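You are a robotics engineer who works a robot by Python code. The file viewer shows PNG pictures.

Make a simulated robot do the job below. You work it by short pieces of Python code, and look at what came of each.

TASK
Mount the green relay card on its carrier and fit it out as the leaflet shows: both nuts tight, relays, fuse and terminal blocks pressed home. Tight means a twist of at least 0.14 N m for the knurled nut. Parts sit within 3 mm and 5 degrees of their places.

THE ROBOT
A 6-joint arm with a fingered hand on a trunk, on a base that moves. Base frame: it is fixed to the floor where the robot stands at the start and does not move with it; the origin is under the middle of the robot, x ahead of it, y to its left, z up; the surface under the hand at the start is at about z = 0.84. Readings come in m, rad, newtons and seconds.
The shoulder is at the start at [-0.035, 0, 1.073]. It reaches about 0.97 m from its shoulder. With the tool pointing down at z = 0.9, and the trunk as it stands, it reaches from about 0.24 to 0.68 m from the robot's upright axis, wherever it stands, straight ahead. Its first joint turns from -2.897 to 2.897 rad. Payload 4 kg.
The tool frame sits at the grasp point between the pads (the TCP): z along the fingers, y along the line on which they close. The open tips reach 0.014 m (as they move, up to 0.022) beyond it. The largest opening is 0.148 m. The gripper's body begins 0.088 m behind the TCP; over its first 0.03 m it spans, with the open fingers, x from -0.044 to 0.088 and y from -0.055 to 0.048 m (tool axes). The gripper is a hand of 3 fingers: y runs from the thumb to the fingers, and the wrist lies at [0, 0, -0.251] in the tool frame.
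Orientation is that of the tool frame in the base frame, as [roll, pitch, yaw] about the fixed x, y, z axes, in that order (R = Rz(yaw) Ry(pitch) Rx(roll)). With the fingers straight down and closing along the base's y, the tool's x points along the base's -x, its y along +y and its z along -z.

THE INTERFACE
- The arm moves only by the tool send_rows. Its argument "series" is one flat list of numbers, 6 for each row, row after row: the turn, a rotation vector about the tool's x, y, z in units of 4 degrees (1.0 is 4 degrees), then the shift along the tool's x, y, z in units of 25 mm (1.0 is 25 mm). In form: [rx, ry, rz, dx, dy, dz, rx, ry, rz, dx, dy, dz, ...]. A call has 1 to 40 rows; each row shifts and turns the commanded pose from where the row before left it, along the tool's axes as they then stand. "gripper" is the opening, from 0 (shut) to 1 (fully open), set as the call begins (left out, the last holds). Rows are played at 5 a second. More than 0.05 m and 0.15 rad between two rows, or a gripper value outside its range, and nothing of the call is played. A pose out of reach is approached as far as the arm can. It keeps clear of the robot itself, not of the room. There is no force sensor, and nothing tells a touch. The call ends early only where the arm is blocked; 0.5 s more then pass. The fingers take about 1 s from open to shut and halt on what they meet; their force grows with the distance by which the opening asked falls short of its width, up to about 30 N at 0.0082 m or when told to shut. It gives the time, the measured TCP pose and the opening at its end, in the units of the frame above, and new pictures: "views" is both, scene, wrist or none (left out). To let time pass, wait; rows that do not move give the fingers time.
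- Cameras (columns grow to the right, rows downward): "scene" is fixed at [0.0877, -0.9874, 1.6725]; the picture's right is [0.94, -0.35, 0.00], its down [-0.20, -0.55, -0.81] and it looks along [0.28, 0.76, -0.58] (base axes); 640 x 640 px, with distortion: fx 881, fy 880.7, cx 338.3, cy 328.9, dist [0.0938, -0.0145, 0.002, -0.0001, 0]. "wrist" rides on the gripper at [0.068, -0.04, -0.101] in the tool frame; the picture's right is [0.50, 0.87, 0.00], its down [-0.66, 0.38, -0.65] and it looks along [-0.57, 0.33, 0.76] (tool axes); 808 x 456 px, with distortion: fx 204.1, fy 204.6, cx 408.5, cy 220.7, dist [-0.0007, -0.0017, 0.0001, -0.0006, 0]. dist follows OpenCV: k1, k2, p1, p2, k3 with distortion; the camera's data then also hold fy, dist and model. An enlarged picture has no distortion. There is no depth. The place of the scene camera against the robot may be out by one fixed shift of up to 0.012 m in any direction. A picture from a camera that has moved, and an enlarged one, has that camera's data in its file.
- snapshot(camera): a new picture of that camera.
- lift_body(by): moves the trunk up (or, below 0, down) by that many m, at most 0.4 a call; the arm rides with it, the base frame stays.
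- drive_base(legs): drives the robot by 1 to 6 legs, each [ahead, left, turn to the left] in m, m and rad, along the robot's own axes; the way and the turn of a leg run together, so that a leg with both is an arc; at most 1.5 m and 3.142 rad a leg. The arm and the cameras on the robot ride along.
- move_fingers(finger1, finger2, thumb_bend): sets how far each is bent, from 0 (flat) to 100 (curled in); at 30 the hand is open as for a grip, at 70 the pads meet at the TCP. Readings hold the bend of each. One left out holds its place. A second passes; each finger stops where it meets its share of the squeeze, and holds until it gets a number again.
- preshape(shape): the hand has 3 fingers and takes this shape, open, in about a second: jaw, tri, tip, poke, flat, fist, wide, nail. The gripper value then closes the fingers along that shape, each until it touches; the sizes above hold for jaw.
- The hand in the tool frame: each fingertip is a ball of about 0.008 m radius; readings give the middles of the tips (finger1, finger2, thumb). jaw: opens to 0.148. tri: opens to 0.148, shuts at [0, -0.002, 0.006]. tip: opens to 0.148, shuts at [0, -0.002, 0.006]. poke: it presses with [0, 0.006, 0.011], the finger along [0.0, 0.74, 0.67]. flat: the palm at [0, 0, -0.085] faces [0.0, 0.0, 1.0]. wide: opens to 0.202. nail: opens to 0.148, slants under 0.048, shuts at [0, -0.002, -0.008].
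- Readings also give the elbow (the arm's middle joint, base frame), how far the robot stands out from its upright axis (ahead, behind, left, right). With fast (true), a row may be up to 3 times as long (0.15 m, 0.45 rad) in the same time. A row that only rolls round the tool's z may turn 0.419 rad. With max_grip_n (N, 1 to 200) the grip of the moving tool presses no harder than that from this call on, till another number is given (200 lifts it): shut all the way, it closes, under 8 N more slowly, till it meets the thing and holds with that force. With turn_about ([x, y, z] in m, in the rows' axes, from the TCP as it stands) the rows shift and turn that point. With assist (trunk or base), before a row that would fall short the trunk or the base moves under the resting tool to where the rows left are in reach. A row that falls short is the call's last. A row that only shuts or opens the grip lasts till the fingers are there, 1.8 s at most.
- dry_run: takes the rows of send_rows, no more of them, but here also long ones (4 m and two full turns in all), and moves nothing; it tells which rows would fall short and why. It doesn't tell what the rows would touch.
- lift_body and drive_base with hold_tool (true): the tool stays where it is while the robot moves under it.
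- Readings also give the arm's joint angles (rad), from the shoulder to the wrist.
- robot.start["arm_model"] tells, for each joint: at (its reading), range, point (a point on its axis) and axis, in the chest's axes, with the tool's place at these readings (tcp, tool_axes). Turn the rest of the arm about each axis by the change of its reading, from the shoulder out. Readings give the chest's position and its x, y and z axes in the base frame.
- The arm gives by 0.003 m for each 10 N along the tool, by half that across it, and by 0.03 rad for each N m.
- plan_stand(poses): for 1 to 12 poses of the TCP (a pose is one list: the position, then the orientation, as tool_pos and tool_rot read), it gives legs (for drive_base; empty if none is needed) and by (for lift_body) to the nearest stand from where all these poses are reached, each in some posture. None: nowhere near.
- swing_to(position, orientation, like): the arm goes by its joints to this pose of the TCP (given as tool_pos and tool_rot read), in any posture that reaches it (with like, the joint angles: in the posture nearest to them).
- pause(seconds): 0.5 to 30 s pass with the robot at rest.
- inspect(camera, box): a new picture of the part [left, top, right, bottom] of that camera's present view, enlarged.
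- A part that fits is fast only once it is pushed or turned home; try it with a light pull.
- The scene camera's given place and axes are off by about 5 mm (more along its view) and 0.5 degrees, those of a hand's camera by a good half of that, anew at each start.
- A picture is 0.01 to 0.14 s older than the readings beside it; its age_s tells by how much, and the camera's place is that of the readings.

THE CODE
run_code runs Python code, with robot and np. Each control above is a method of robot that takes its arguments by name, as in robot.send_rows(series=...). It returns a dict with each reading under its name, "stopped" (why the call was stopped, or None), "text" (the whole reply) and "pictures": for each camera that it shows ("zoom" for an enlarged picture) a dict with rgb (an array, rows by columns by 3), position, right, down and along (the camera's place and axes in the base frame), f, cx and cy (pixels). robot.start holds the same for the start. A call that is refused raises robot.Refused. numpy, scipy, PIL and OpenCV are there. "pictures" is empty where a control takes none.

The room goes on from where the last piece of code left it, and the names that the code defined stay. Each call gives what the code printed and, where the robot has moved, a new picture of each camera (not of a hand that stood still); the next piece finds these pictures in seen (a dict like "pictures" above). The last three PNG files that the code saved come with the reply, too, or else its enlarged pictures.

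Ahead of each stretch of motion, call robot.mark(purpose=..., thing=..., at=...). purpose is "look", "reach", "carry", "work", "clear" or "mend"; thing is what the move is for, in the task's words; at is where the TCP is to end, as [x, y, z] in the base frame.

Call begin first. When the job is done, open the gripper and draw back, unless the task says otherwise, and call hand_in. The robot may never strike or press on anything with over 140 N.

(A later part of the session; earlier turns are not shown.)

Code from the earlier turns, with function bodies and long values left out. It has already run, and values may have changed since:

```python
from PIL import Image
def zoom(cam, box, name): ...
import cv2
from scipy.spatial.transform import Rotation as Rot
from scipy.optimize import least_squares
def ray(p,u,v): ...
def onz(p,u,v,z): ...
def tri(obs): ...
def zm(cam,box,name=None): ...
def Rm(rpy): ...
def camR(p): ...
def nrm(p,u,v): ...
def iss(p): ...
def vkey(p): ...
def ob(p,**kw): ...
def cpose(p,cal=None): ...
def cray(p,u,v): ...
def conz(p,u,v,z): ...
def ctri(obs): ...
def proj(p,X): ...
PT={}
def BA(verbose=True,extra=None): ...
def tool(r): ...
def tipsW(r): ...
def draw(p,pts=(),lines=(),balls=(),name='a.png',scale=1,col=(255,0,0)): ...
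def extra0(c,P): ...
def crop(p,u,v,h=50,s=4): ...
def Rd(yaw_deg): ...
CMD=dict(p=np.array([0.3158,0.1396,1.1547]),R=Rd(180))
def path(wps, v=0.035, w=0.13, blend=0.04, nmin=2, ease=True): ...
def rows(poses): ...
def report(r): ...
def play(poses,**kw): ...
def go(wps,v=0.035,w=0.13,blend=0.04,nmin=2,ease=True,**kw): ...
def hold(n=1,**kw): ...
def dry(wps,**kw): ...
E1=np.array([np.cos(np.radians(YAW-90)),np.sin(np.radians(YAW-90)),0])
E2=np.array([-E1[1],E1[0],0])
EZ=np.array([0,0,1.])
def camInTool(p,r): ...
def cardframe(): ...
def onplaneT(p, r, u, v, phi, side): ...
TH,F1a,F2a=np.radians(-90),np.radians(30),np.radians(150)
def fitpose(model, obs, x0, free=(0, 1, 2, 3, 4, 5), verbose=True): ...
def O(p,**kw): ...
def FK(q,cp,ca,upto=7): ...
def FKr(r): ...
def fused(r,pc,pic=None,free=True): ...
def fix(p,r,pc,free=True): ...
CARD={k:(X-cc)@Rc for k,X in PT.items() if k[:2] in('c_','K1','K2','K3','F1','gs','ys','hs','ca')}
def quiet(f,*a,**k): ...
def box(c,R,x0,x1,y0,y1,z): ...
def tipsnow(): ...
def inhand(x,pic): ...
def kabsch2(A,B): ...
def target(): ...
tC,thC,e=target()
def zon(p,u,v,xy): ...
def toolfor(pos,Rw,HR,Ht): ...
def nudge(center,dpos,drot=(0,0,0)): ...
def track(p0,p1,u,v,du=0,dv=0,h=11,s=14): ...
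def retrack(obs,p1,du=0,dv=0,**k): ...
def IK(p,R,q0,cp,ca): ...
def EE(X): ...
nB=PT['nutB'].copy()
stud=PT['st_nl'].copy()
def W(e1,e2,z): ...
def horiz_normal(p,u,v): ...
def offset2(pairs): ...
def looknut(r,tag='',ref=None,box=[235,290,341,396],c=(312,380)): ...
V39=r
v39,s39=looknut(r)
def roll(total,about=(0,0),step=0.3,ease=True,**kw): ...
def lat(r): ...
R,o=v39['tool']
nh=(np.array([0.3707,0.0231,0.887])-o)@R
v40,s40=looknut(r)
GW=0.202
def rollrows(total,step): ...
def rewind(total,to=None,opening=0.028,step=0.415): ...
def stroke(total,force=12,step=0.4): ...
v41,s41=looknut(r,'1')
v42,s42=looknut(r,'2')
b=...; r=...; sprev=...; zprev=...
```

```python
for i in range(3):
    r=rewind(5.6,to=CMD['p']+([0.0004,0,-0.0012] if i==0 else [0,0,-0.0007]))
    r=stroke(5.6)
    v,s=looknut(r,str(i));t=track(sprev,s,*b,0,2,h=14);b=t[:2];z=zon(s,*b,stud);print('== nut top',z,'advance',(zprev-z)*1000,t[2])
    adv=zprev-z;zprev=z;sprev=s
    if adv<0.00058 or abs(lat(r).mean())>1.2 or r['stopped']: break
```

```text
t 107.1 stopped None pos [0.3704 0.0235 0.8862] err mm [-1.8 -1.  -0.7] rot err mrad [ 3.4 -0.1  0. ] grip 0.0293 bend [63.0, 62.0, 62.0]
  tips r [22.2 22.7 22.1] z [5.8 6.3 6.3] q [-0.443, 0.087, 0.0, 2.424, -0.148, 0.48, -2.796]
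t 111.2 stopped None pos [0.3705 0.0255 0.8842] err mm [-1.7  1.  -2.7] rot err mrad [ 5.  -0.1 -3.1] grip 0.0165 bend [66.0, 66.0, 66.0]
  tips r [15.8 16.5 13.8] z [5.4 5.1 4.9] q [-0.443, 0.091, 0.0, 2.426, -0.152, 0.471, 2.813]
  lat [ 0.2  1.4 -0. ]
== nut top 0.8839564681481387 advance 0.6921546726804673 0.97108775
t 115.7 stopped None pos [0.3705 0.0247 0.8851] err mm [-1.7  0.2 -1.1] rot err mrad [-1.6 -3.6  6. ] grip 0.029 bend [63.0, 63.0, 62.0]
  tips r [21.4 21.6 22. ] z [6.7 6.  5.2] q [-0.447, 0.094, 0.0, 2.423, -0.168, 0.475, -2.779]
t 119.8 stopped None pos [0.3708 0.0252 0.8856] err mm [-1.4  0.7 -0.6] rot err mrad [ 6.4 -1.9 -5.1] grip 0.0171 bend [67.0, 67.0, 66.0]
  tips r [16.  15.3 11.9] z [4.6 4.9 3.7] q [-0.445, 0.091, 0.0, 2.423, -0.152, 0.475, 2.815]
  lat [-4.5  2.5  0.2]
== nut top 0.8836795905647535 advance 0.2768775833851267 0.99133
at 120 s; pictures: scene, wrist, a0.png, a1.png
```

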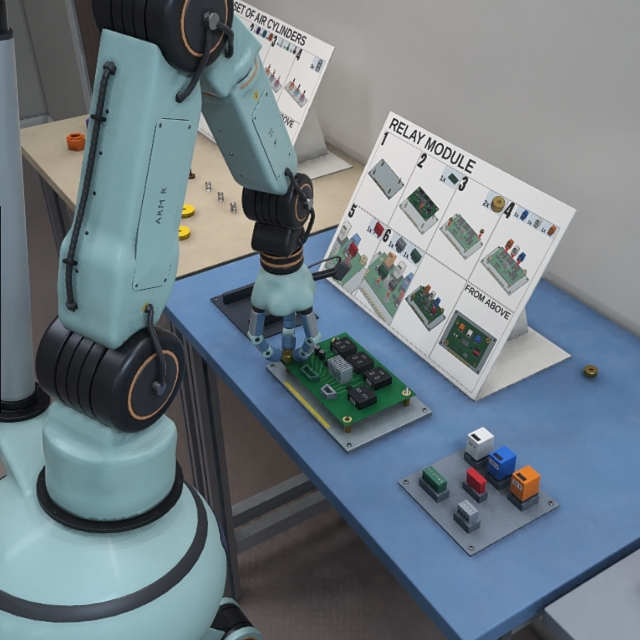

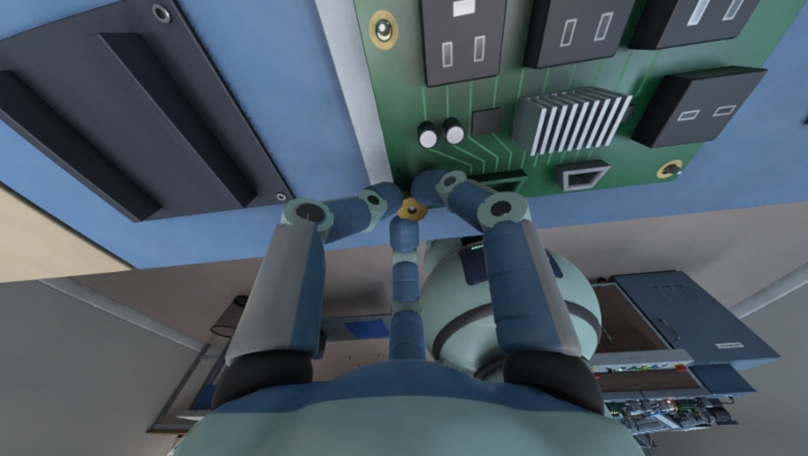

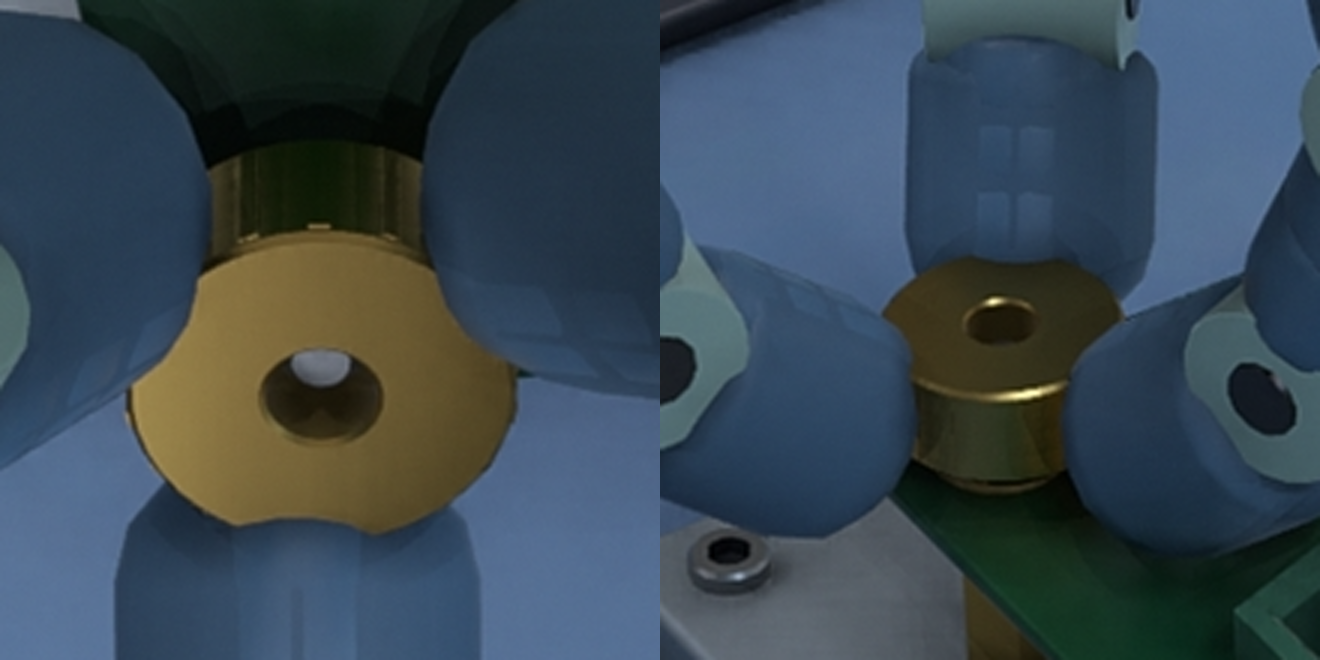

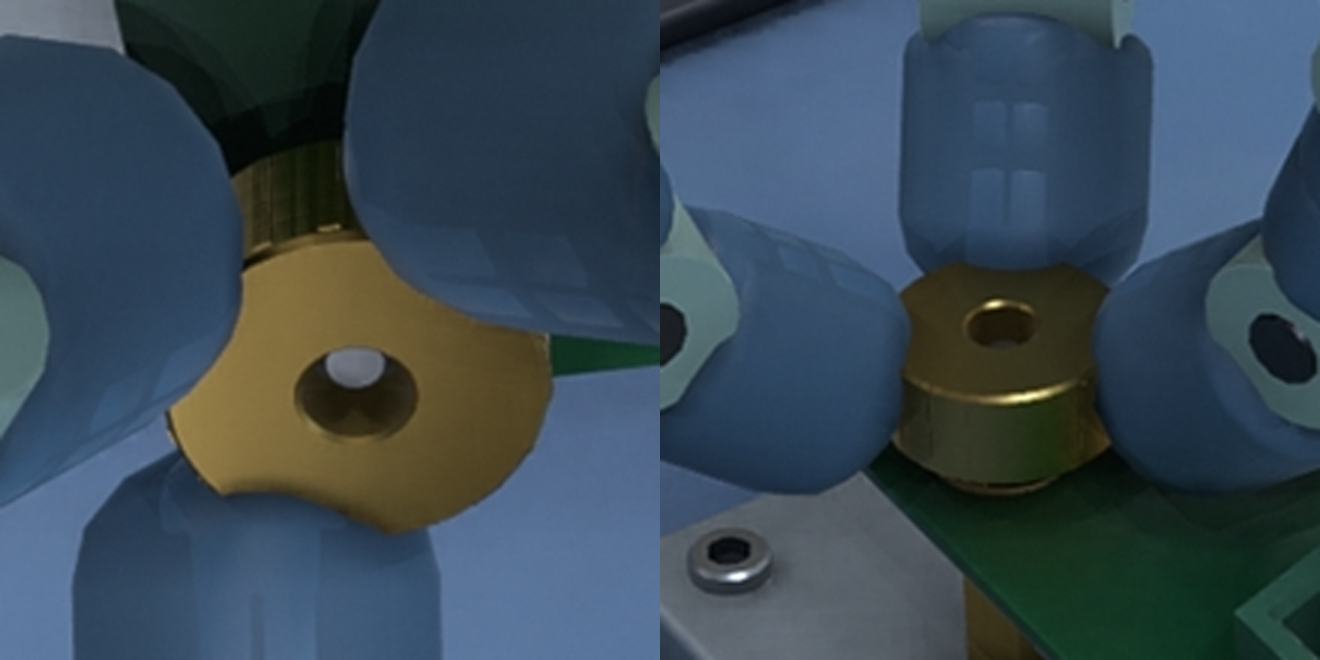

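```python
r=rewind(2.1,to=[0.3722,0.0239,0.8855])
r=hold(2,gripper=0.0,max_grip_n=22);print(r['fingertips'],lat(r))
v50,s50=looknut(r,'0');Va=r
r=roll(0.3,step=0.1,ease=False);print(r['fingertips'],lat(r))
v51,s51=looknut(r,'1');Vb=r
```

```text
t 122.5 stopped None pos [0.3702 0.0236 0.8849] err mm [-2.  -0.3 -0.6] rot err mrad [-1.1  0.5  1.9] grip 0.0283 bend [62.0, 63.0, 62.0]
  tips r [23.8 21.7 21.4] z [5.6 4.7 5.8] q [-0.443, 0.094, 0.0, 2.423, -0.159, 0.476, 0.712]
t 124.0 stopped None pos [0.3699 0.0235 0.8834] err mm [-2.3 -0.4 -2.1] rot err mrad [-1.1  0.5 -0.1] grip 0.0185 bend [67.0, 67.0, 65.0]
  tips r [14.1 14.9 14.9] z [4.4 5.1 5.2] q [-0.445, 0.096, 0.0, 2.424, -0.159, 0.475, 0.714]
[[0.0123, 0.0068, 0.0044], [-0.0125, 0.0081, 0.0051], [-0.0006, -0.0149, 0.0052]] [-0.3 -0.8 -0.6]
t 125.1 stopped None pos [0.3699 0.0231 0.8832] err mm [-2.3 -0.8 -2.3] rot err mrad [ 2.1  0.2 -1.1] grip 0.0185 bend [67.0, 67.0, 65.0]
  tips r [14.7 14.5 14.9] z [5.6 4.3 5.2] q [-0.443, 0.096, 0.0, 2.426, -0.157, 0.469, 1.016]
[[0.014, 0.0044, 0.0056], [-0.0107, 0.0098, 0.0043], [-0.0006, -0.0149, 0.0052]] [-3.2 -3.1 -0.6]
at 125 s; pictures: scene, wrist, a0.png, a1.png
```

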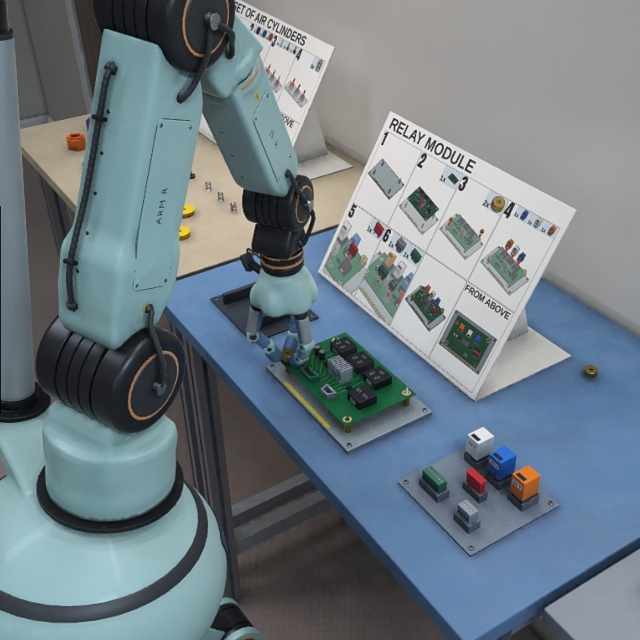

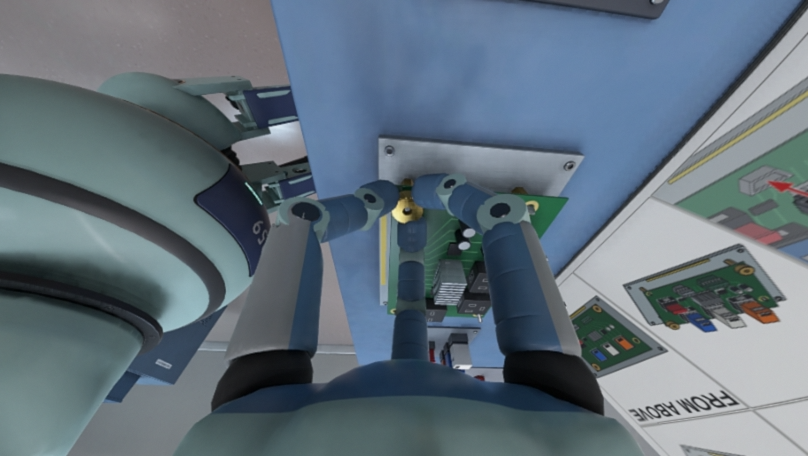

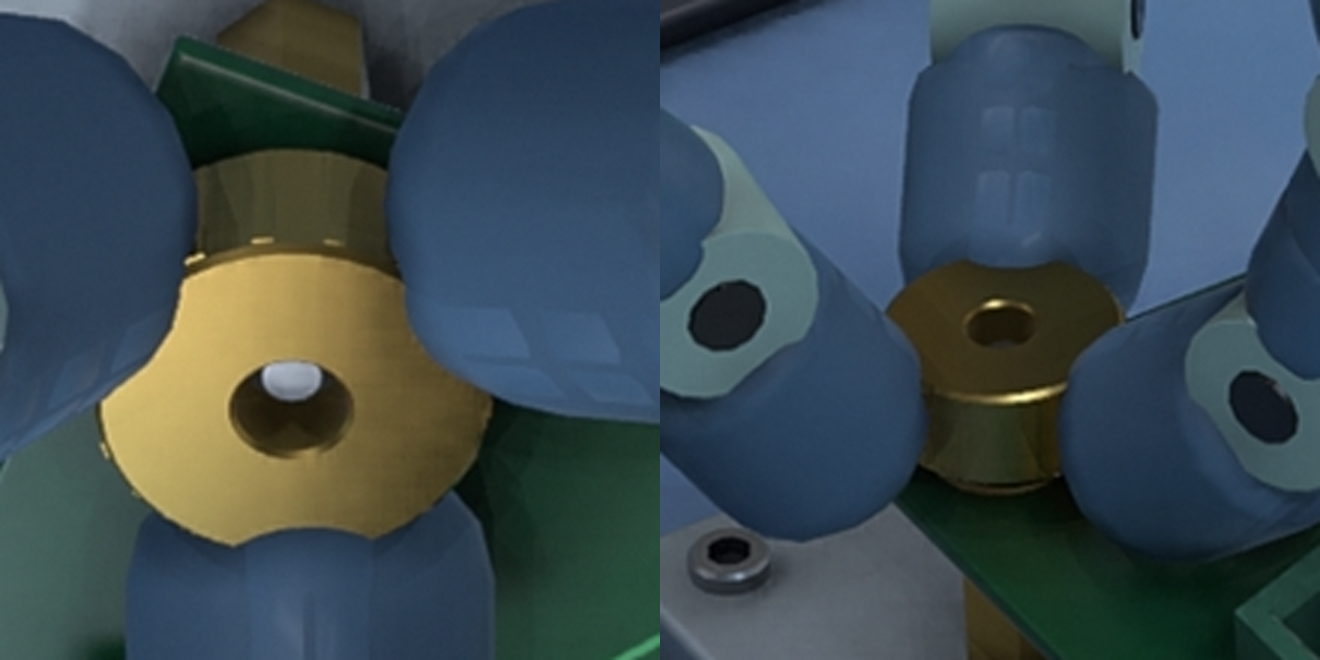

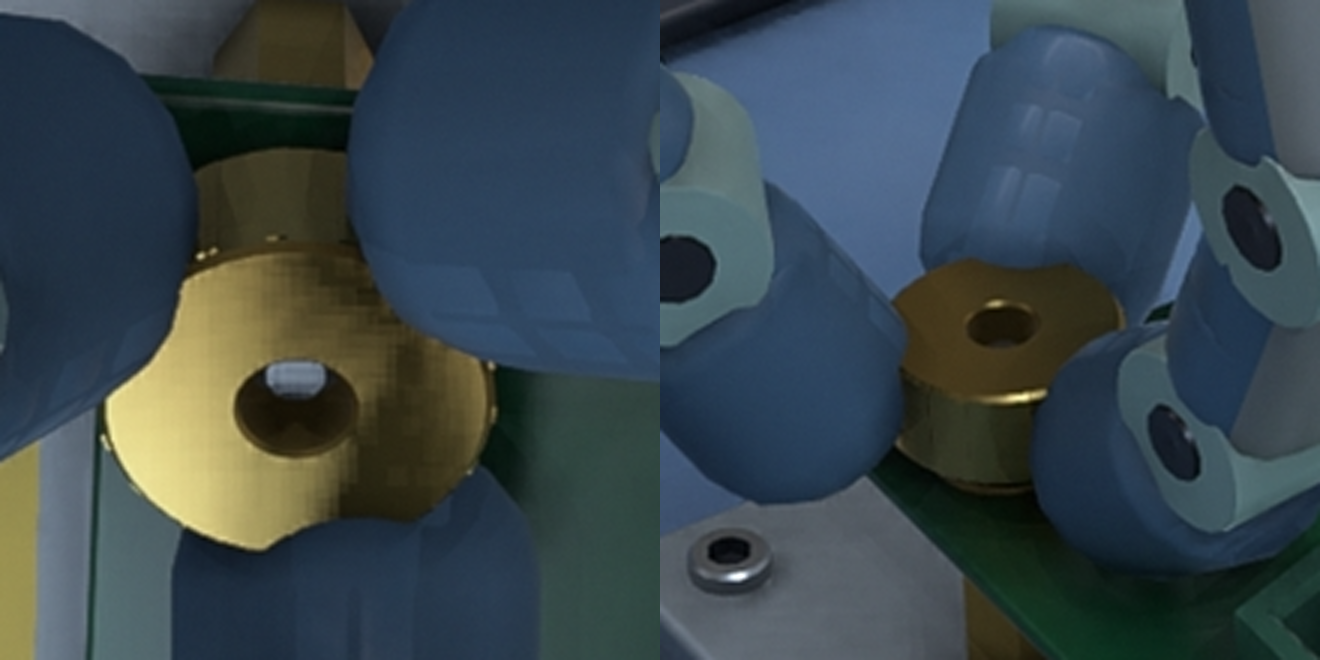

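```python
r=roll(0.3,step=0.1,ease=False);print(r['fingertips'],lat(r))
v52,s52=looknut(r,'2');Vc=r
def unwrap(v,X,rad=0.0102):
    # strip of the nut's top rim in world azimuth
    a=np.radians(np.arange(0,360,0.25));rr=np.linspace(rad-0.001,rad+0.001,24)
    P=np.array([[X+[q*np.cos(t),q*np.sin(t),-0.0004] for t in a] for q in rr]).reshape(-1,3)
    uv=proj(v,P).reshape(len(rr),len(a),2).astype(np.float32)
    return cv2.remap(v['rgb'],uv[...,0],uv[...,1],cv2.INTER_CUBIC)
st=[]
for v,c in ((v50,(292,410)),(v51,(296,409)),(v52,None)):
    if c is None:
        t=track(v51,v52,294+296/3,160+409/3,h=22);uv=t[:2]
    else: uv=(294+c[0]/3,160+c[1]/3)
    st.append(unwrap(v,conz(v,*uv,0.8837)))
im=np.vstack([np.repeat(s,2,0) for s in st])[:,200:800]
Image.fromarray(cv2.resize(im,None,fx=2,fy=2)).save('b.png')
```

```text
t 126.2 stopped None pos [0.3718 0.0239 0.8837] err mm [-0.4  0.  -1.8] rot err mrad [ 3.8 -1.4  4.9] grip 0.018 bend [68.0, 67.0, 65.0]
  tips r [13.2 14.5 14.9] z [4.5 4.3 5.2] q [-0.442, 0.096, 0.0, 2.424, -0.154, 0.469, 1.306]
[[0.0125, 0.0041, 0.0045], [-0.0107, 0.0098, 0.0043], [-0.0006, -0.0149, 0.0052]] [-2.7 -3.1 -0.6]
at 126 s; pictures: scene, wrist, a2.png, b.png
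```

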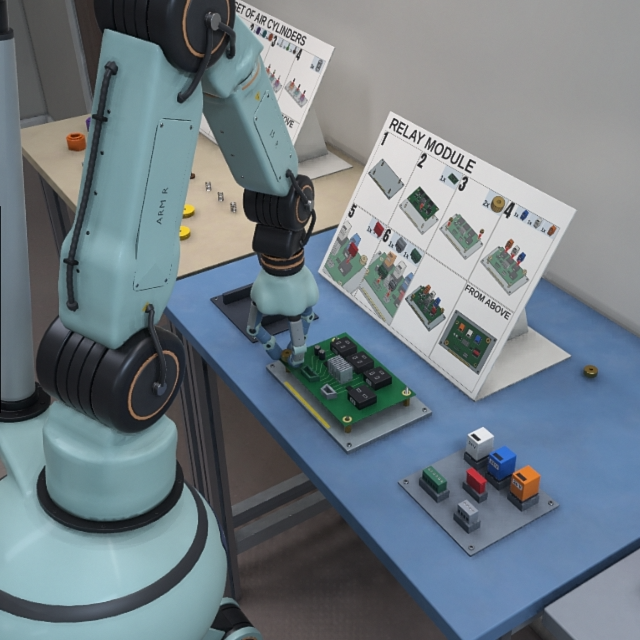

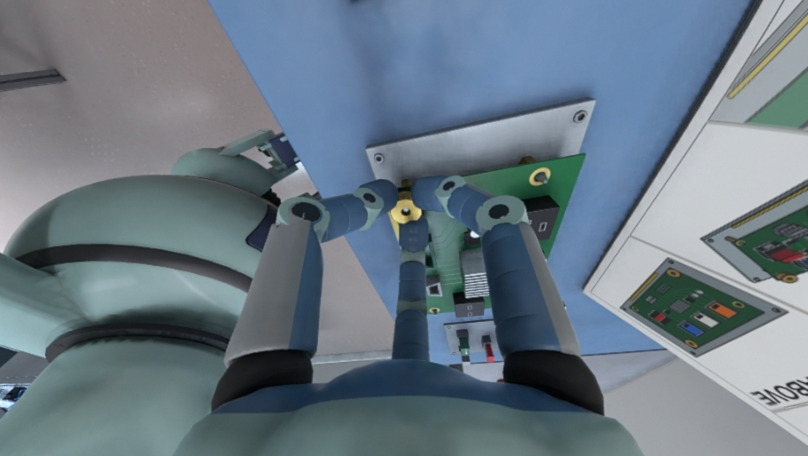

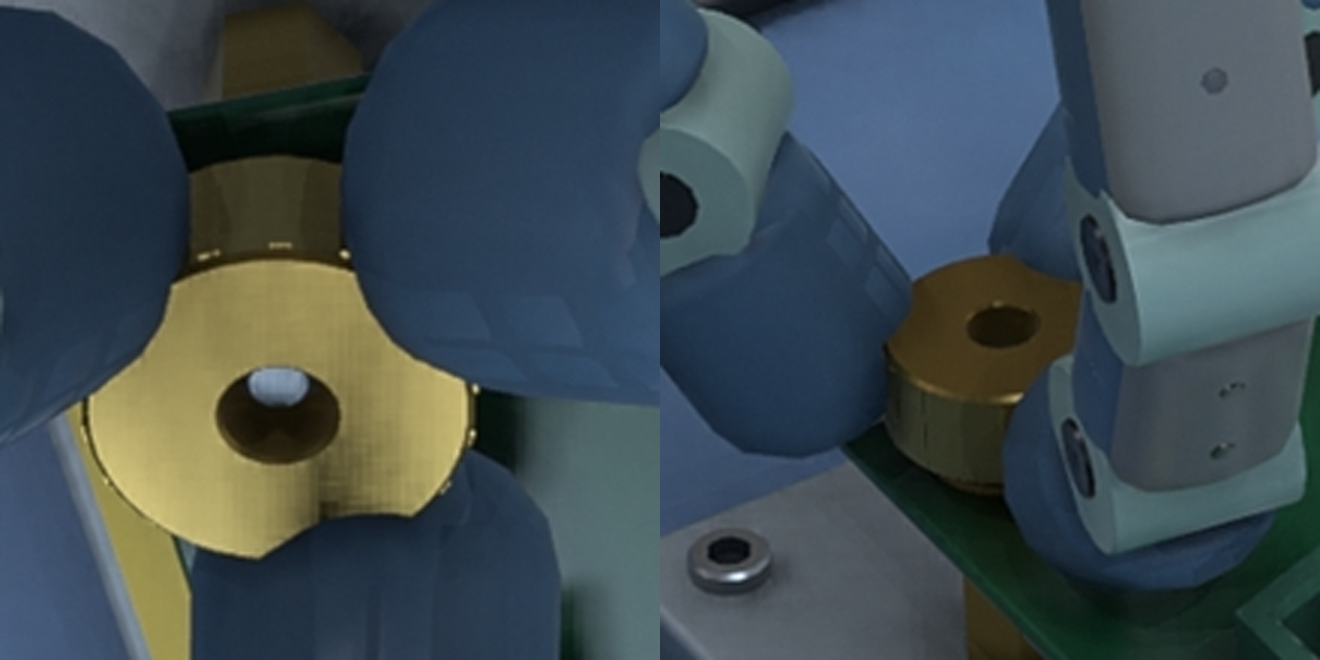

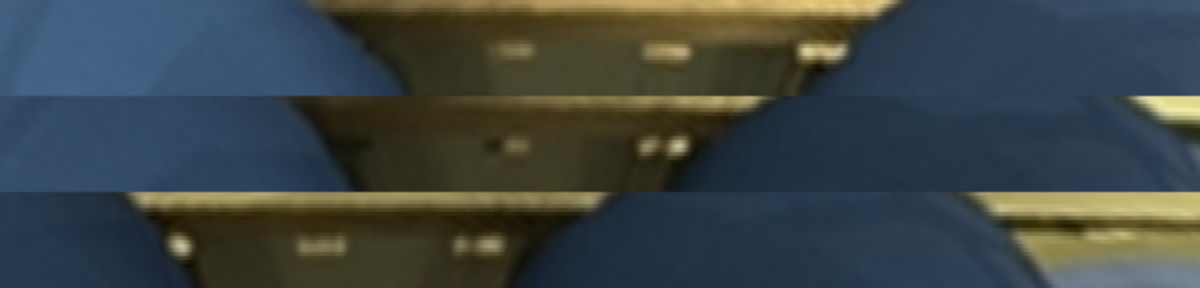

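```python
def wsnap(r):
    p=robot.snapshot(camera='wrist')['pictures']['wrist'];return fix(p,r,CMD['p'],free=False)
def spring(pa,pb,pts):
    # pose change of the hand from tracked static points
    obs=[]
    for X in pts:
        for a,b_ in zip(pa,pb):
            uv=proj(a,X)[0]
            if 25<uv[0]<783 and 25<uv[1]<430:
                t=track(a,b_,*uv,h=12,s=10)
                if t[2]>0.9: obs.append((a,X,np.array(t[:2])))
    R,o=pa[0]['tool']
    def res(x):
        Q=Rot.from_rotvec(x[:3]).as_matrix()
        return np.concatenate([proj(a,o+Q.T@(X-o-x[3:]))[0]-uv for a,X,uv in obs])
    s=least_squares(res,np.zeros(6),x_scale=1e-3,loss='soft_l1');C=np.linalg.inv(s.jac.T@s.jac)*np.mean(s.fun**2)
    print(len(obs),'rot mrad',(s.x[:3]*1000).round(1),'+-',(np.sqrt(np.diag(C))[:3]*1000).round(1),'shift mm',(s.x[3:]*1000).round(2),'rms',np.sqrt(np.mean(s.fun**2)).round(2))
XK=np.array([tC[0]-0.0006,tC[1]+0.0002,0.8706,0,0,thC])
statics=[XK[:3]+Rm(XK[3:])@v for v in CARD.values()]+[PT[k] for k in PT if k[:2] in('s_','st','pi','t_','w_','g_')]
bx=[[350,90,620,250],[400,230,620,380]]
pa=[fix(zm('wrist',b_),Vc,CMD['p'],free=False) for b_ in bx]
robot.mark(purpose='clear',thing='knurled nut',at=[float(a) for a in CMD['p']+[0,0,0.05]])
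r=hold(1,gripper=0.036/GW)
pb=[zm('wrist',b_) for b_ in bx]
spring(pa,pb,statics)
v53,s53=looknut(r,'0')
```

```text
t 127.2 stopped None pos [0.372  0.0232 0.885 ] err mm [-0.2 -0.7 -0.5] rot err mrad [ 2.3 -2.   0.9] grip 0.036 bend [60.0, 61.0, 61.0]
  tips r [25.6 25.9 26.7] z [4.8 6.  6.4] q [-0.44, 0.093, 0.0, 2.426, -0.155, 0.471, 1.309]
30 rot mrad [-0.5 -0.7 -3.6] +- [2.6 7.4 2.4] shift mm [-0.6  -1.3   0.64] rms 3.41
at 127 s; pictures: scene, wrist, a0.png
```

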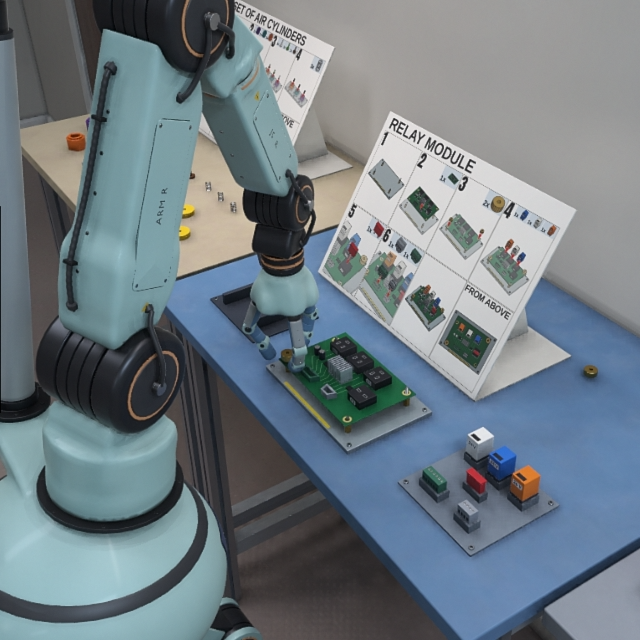

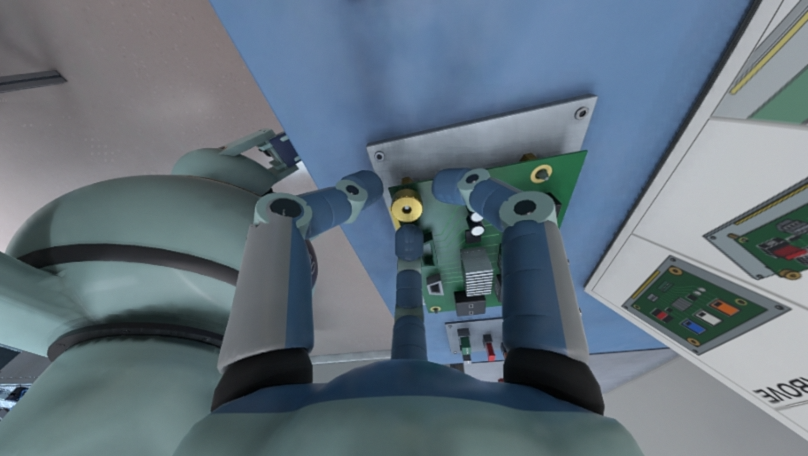

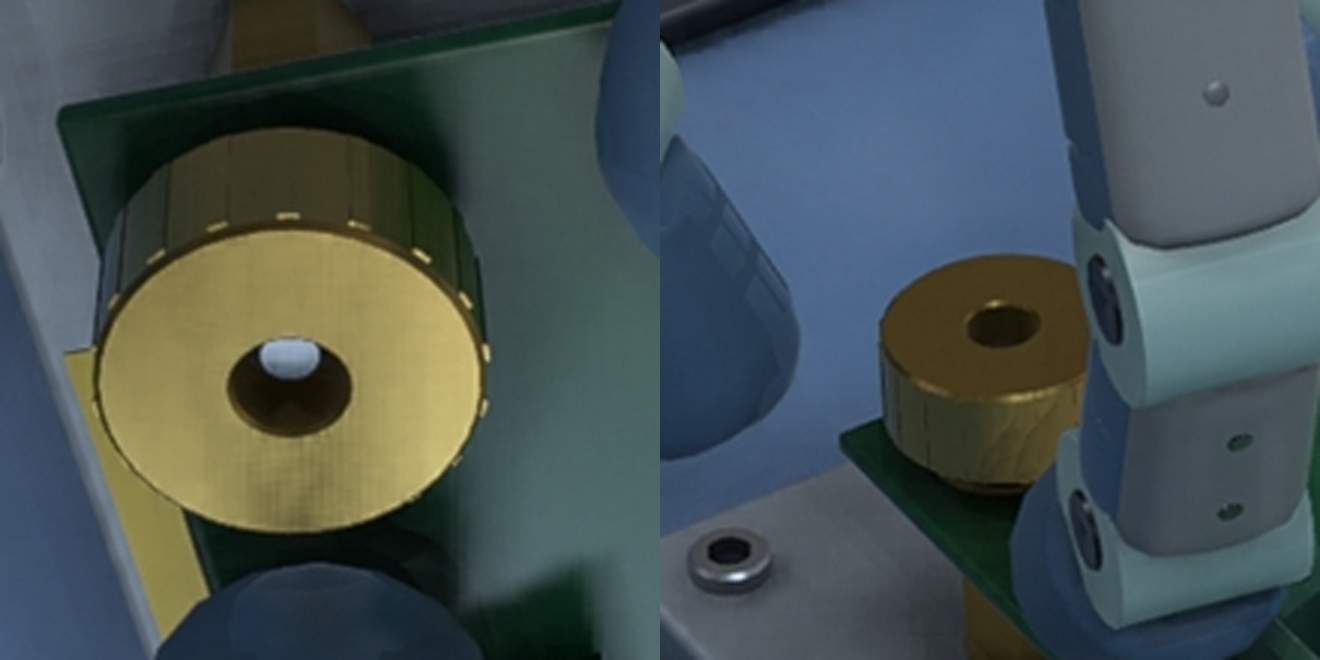

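```python
Image.fromarray(np.vstack([np.hstack([pa[0]['rgb'],pb[0]['rgb']]),np.hstack([pa[1]['rgb'],pb[1]['rgb']])])).save('a.png')
def fingermask(p,r_list):
    m=np.zeros(p['rgb'].shape[:2],np.uint8);R,o=p['tool']
    for phi in (F1a,F2a,TH):
        er=np.array([np.cos(phi),np.sin(phi),0])
        for chain in ([(12,5),(33,-8),(50,-38),(32,-92)],[(28,6),(47,-11),(57,-43),(32,-92)]):
            for (r0,z0),(r1,z1) in zip(chain[:-1],chain[1:]):
                for t in np.linspace(0,1,12):
                    X=o+R@((r0+(r1-r0)*t)*er+[0,0,z0+(z1-z0)*t])/1000
                    Rc_,oc=cpose(p);Y=(X-oc)@Rc_
                    if Y[2]<0.015: continue
                    uv=proj(p,X)[0];rad=0.0135/Y[2]*p['f']*np.linalg.norm(Y)/Y[2]
                    if np.abs(uv).max()<5000: cv2.circle(m,(int(uv[0]),int(uv[1])),int(rad)+14,1,-1)
    return m
def spring(pa,pb,pts,show=False):
    obs=[]
    for a,b_ in zip(pa,pb):
        m=fingermask(a,None)
        for X in pts:
            uv=proj(a,X)[0]
            if 25<uv[0]<783 and 25<uv[1]<430 and not m[int(uv[1]),int(uv[0])]:
                t=track(a,b_,*uv,h=14,s=12)
                if t[2]>0.93: obs.append((a,X,np.array(t[:2])))
    R,o=pa[0]['tool']
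    def res(x):
        Q=Rot.from_rotvec(x[:3]).as_matrix()
        return np.concatenate([proj(a,o+Q.T@(X-o-x[3:]))[0]-uv for a,X,uv in obs])
    s=least_squares(res,np.zeros(6),x_scale=1e-3,loss='cauchy',f_scale=0.3)
    e=np.linalg.norm(s.fun.reshape(-1,2),axis=1);obs=[q for q,k in zip(obs,e) if k<0.8]
    s=least_squares(res,s.x,x_scale=1e-3);C=np.linalg.inv(s.jac.T@s.jac)*np.mean(s.fun**2)
    print(len(obs),'rot mrad',(s.x[:3]*1000).round(1),'+-',(np.sqrt(np.diag(C))[:3]*1000).round(1),'shift mm',(s.x[3:]*1000).round(2),'rms',np.sqrt(np.mean(s.fun**2)).round(2))
def corners(p,z):
    g=cv2.cvtColor(p['rgb'],cv2.COLOR_RGB2GRAY);c=cv2.goodFeaturesToTrack(g,60,0.03,12,mask=(1-fingermask(p,None)).astype(np.uint8))
    return [conz(p,*q[0],z) for q in c]
spring(pa,pb,statics)
spring(pa,pb,statics+[XK[:3]+Rm(XK[3:])@np.array(q)/1000 for q in [(-60,-90,0),(-51,-14,9),(-27,-47,14.5),(-27,-76,14.5),(2.3,-76,14.5),(3,-13.5,23.7),(3,20.3,23.7),(-17,20.3,23.7)]])
```

```text
7 rot mrad [-0.7 -1.5 -3.5] +- [0.2 0.4 0.2] shift mm [-0.62 -1.26  0.64] rms 0.09
8 rot mrad [-0.7 -1.4 -3.5] +- [0.1 0.4 0.2] shift mm [-0.62 -1.26  0.64] rms 0.09
at 127 s; pictures: a.png
```

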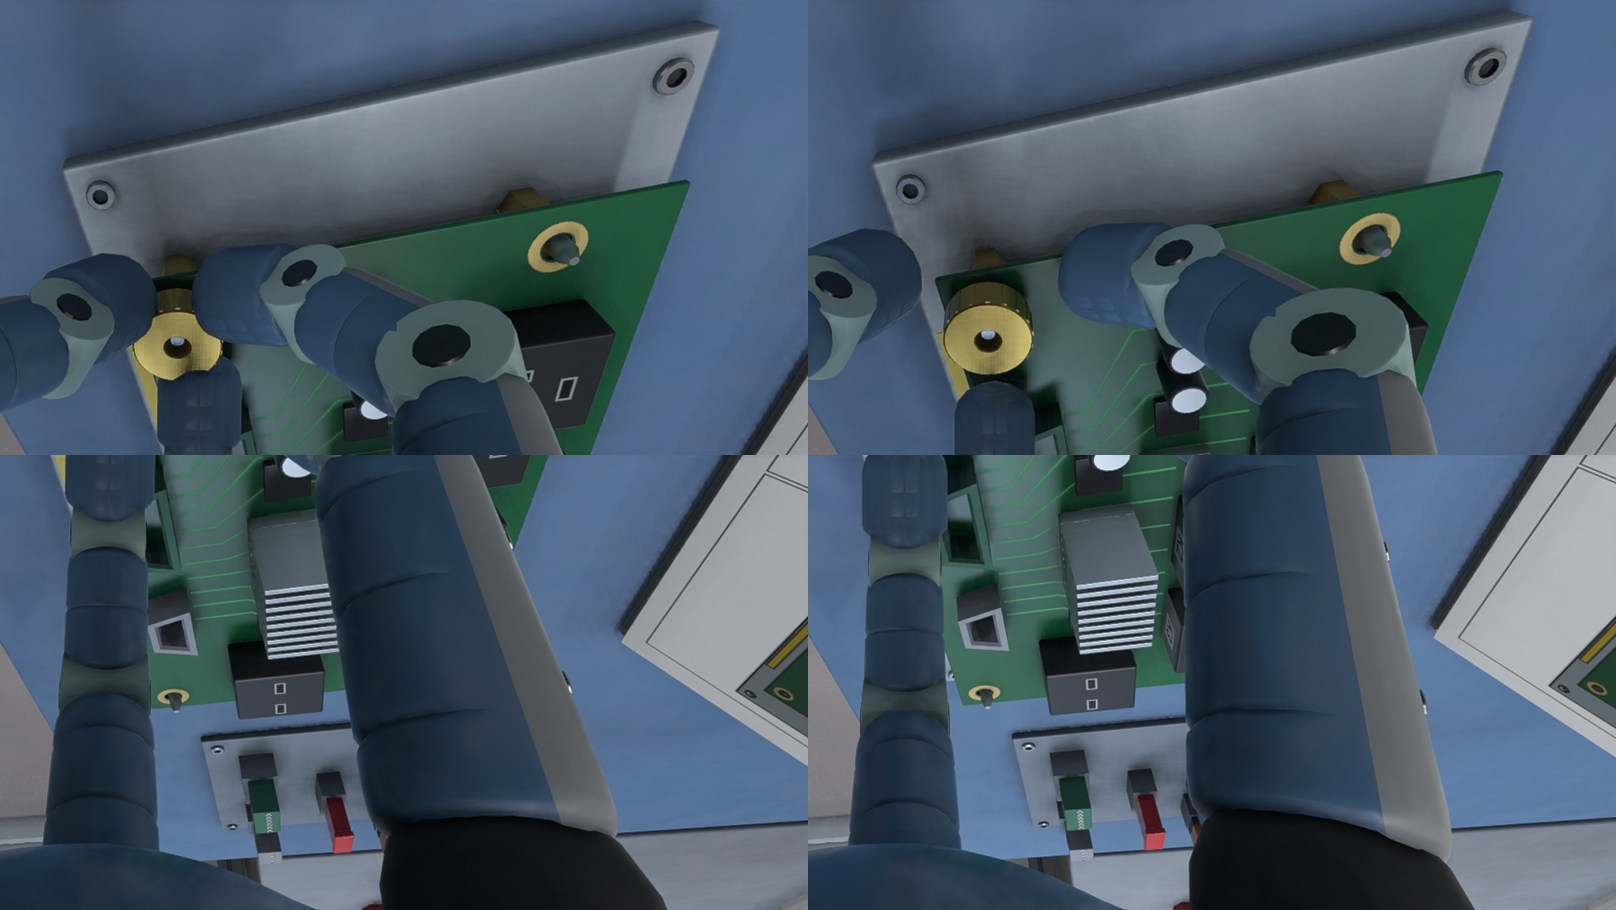

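```python
robot.mark(purpose='work',thing='knurled nut',at=[float(a) for a in CMD['p']])
CMD0=CMD['p'].copy()
r=hold(2,gripper=0.0,max_grip_n=200);print(r['fingertips'],lat(r))
r=roll(0.7,step=0.175,ease=False);print(r['fingertips'],lat(r))
v54,s54=looknut(r,'1');Vd=r
def holeuv(v):
    # centre of the nut's bore in the wrist zoom, by tracking from a reference
    return track(v53,v,294+290/3,160+387/3,0,4,h=22,s=22)
t=holeuv(v54);print(t)
st=[unwrap(v53,conz(v53,294+290/3,160+387/3,0.8837)),unwrap(v54,conz(v54,*t[:2],0.8837))]
im=np.vstack([np.repeat(s,2,0) for s in st])[:,0:600]
Image.fromarray(cv2.resize(im,None,fx=2,fy=2)).save('b.png')
```

```text
t 128.9 stopped None pos [0.3715 0.0224 0.8837] err mm [-0.7 -1.5 -1.8] rot err mrad [ 2.3 -2.   0.9] grip 0.0189 bend [67.0, 68.0, 64.0]
  tips r [14.1 14.5 16. ] z [5.3 4.2 5.6] q [-0.44, 0.094, 0.0, 2.426, -0.157, 0.469, 1.309]
[[0.0119, 0.0076, 0.0053], [-0.0124, 0.0076, 0.0042], [0.0004, -0.016, 0.0056]] [ 0.6 -0.4  0.4]
t 130.4 stopped None pos [0.3715 0.0235 0.8834] err mm [-0.7 -0.4 -2.1] rot err mrad [ 2.2 -1.3  3.9] grip 0.0184 bend [69.0, 68.0, 65.0]
  tips r [14.  14.5 15.1] z [3.7 4.6 3.8] q [-0.44, 0.098, 0.0, 2.424, -0.155, 0.469, 2.005]
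[[0.014, 0.001, 0.0037], [-0.0071, 0.0127, 0.0046], [0.0008, -0.0151, 0.0038]] [-6.1 -7.4  0.8]
(np.float64(387.03567011157674), np.float64(300.9211590215564), np.float32(0.9222544))
at 130 s; pictures: scene, wrist, a1.png, b.png
```

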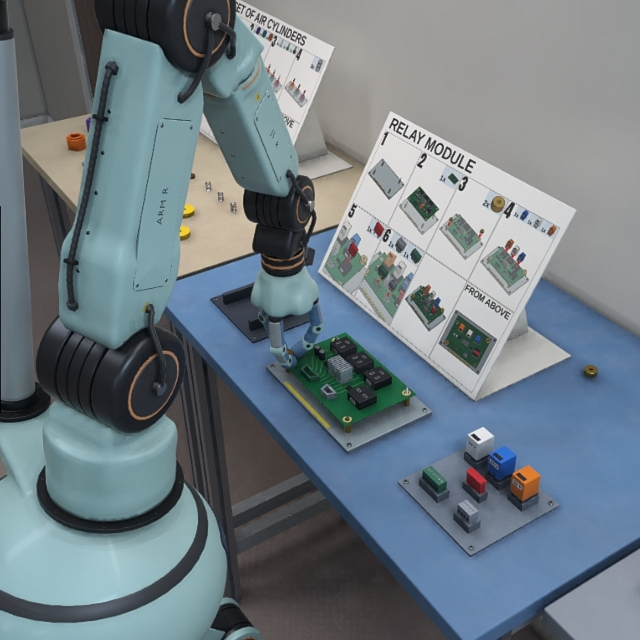

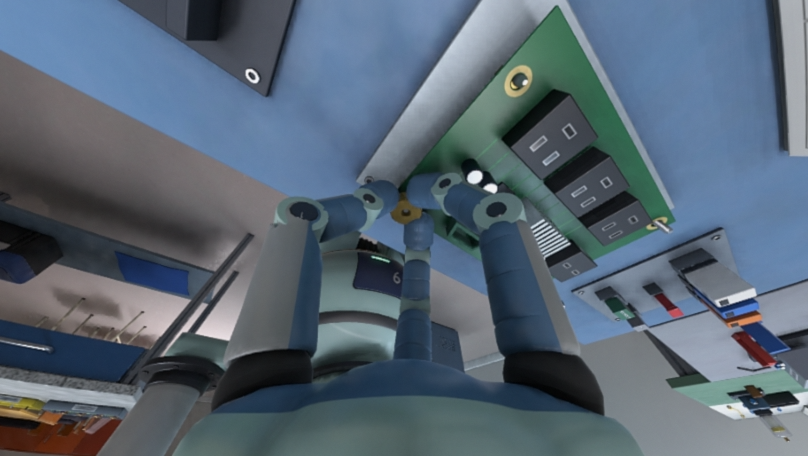

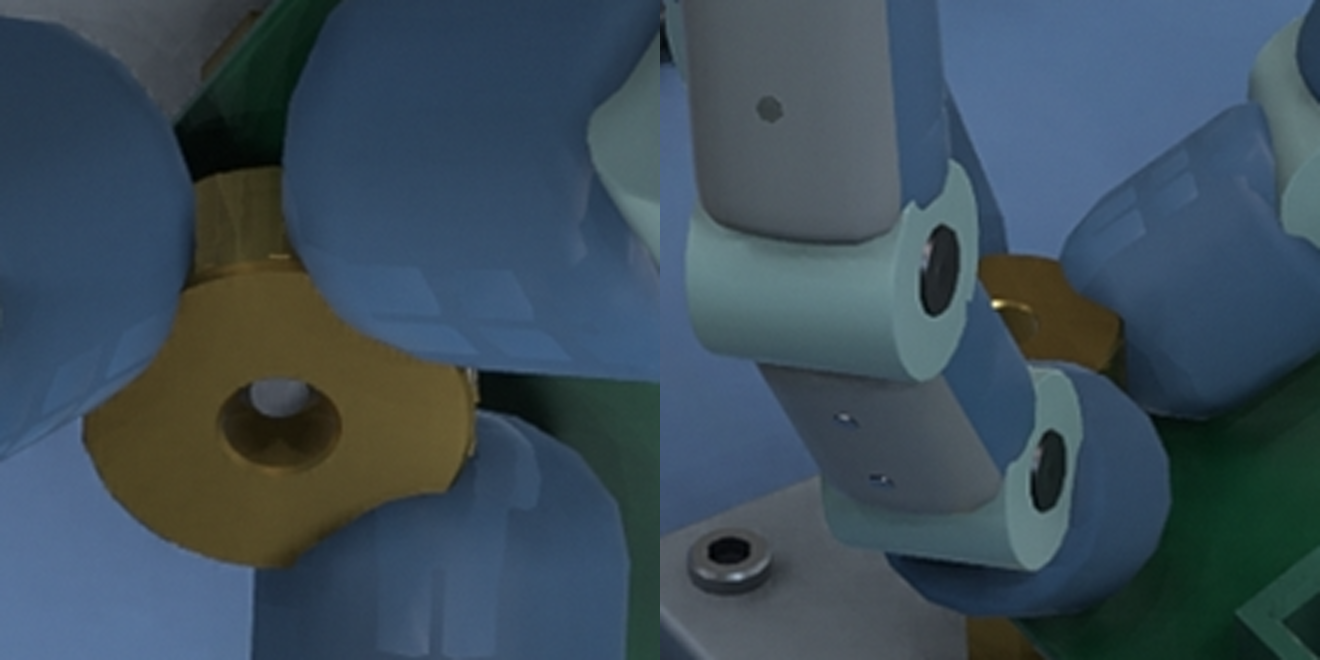

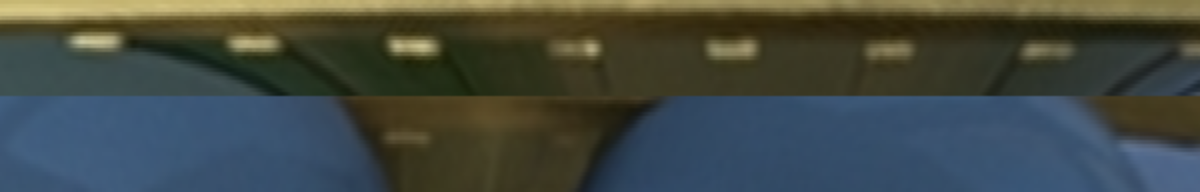

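```python
bx=[[400,20,700,200],[520,130,780,330]]
pa=[fix(zm('wrist',b_),Vd,CMD['p'],free=False) for b_ in bx]
robot.mark(purpose='clear',thing='knurled nut',at=[float(a) for a in CMD['p']+[0,0,0.05]])
r=hold(1,gripper=0.040/GW)
pb=[zm('wrist',b_) for b_ in bx]
spring(pa,pb,statics)
v55,s55=looknut(r,'0');Ve=r
```

```text
t 131.9 stopped None pos [0.3701 0.024  0.8852] err mm [-2.1  0.1 -0.3] rot err mrad [ 0.9 -3.9  3.9] grip 0.0403 bend [61.0, 59.0, 59.0]
  tips r [25.6 27.8 27.9] z [4.5 6.  6.1] q [-0.445, 0.091, 0.0, 2.428, -0.161, 0.471, 2.014]
29 rot mrad [-0.6 -3.1 -0.6] +- [0.2 0.4 0.1] shift mm [-1.56  0.01  1.76] rms 0.21
at 132 s; pictures: scene, wrist, a0.png
```

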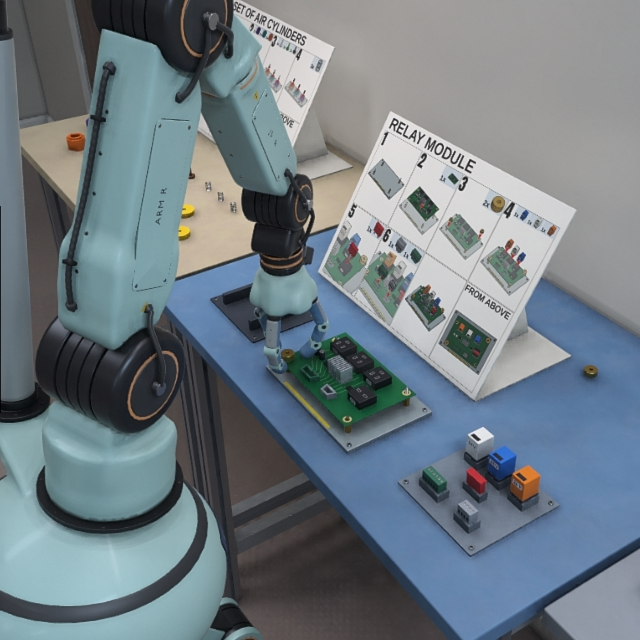

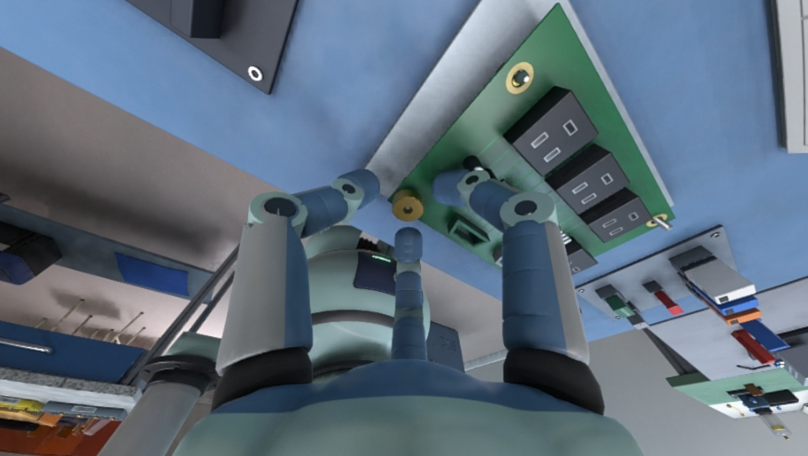

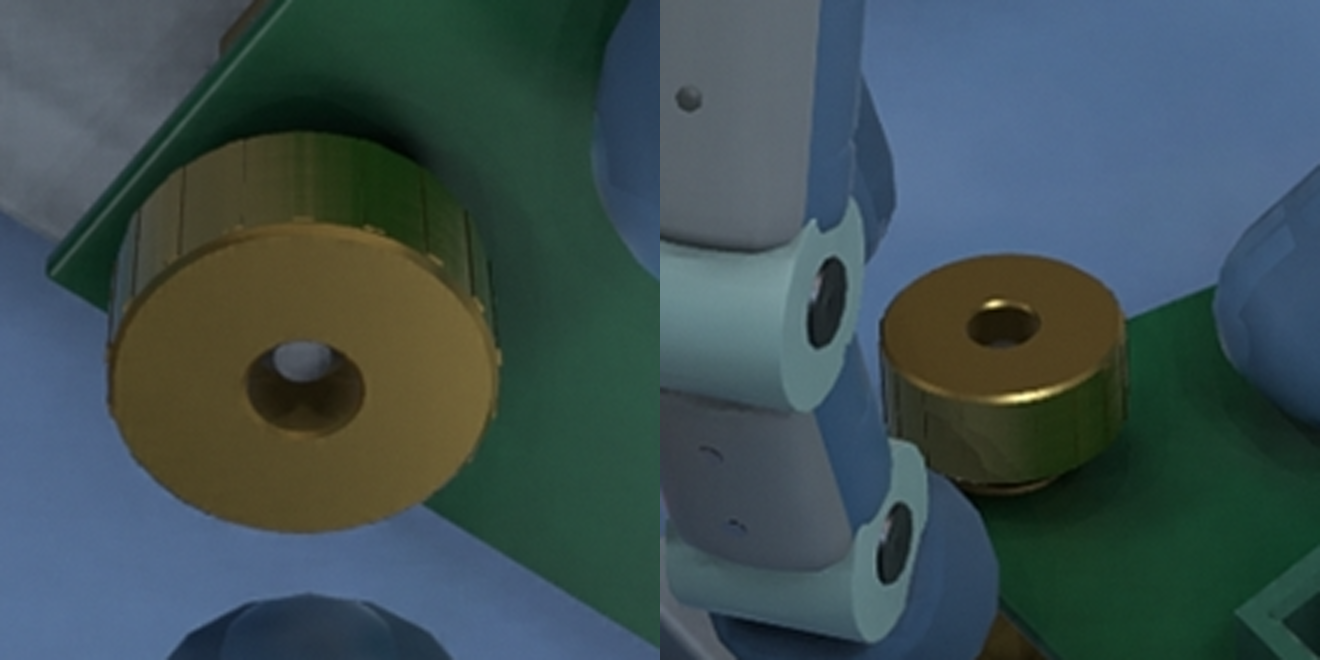

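```python
BIAS=np.array([-0.0012,-0.0005,-0.0010])
TILT=Rot.from_rotvec(np.radians(6)*E1).as_matrix()
print(TILT@EZ@np.array([E1,E2,EZ]).T)
RB=TILT@Rd(195)
gB=nB+[0,0,0.0028]+0.0005*-E2-BIAS
robot.mark(purpose='reach',thing='knurled nut',at=[float(a) for a in gB+BIAS])
P0=CMD['p'].copy()
wps=[(P0+[0,0,0.045],Rd(35)),(W(0.41,-0.22,0.95),Rd(105)),(W(0.55,-0.37,0.95),Rd(170)),(W(0.70,-0.35,0.93),RB),(gB+[0,0,0.03],None)]
dry(wps+[(gB,None)],w=0.145)
r=go(wps,v=0.04,w=0.145,blend=0.04)
V60=r
v60=zm('wrist',[340,120,480,230],'a.png');fix(v60,r,CMD['p'],free=False)
s60=zm('scene',[535,310,640,415],'b.png')
print(proj(v60,nB),proj(s60,nB))
```

```text
[ 0.     -0.1045  0.9945]
every row is in reach
fingertips at the last pose, as now bent (base frame): [[0.763, -0.133, 0.854], [0.807, -0.12, 0.853], [0.795, -0.167, 0.848]]
t 137.6 stopped None pos [ 0.7878 -0.1396  0.8876] err mm [-1.1 -0.3 -0.8] rot err mrad [-0.5  1.5 -2. ] grip 0.0403 bend [59.0, 59.0, 59.0]
  tips r [27.7 27.8 27.9] z [5.2 6.  6.1] q [0.229, 0.873, 0.0, 0.916, 0.148, 1.216, -1.878]
[[377.1505 253.6415]] [[342.2997 358.9482]]
at 138 s; pictures: scene, wrist, a.png, b.png
```

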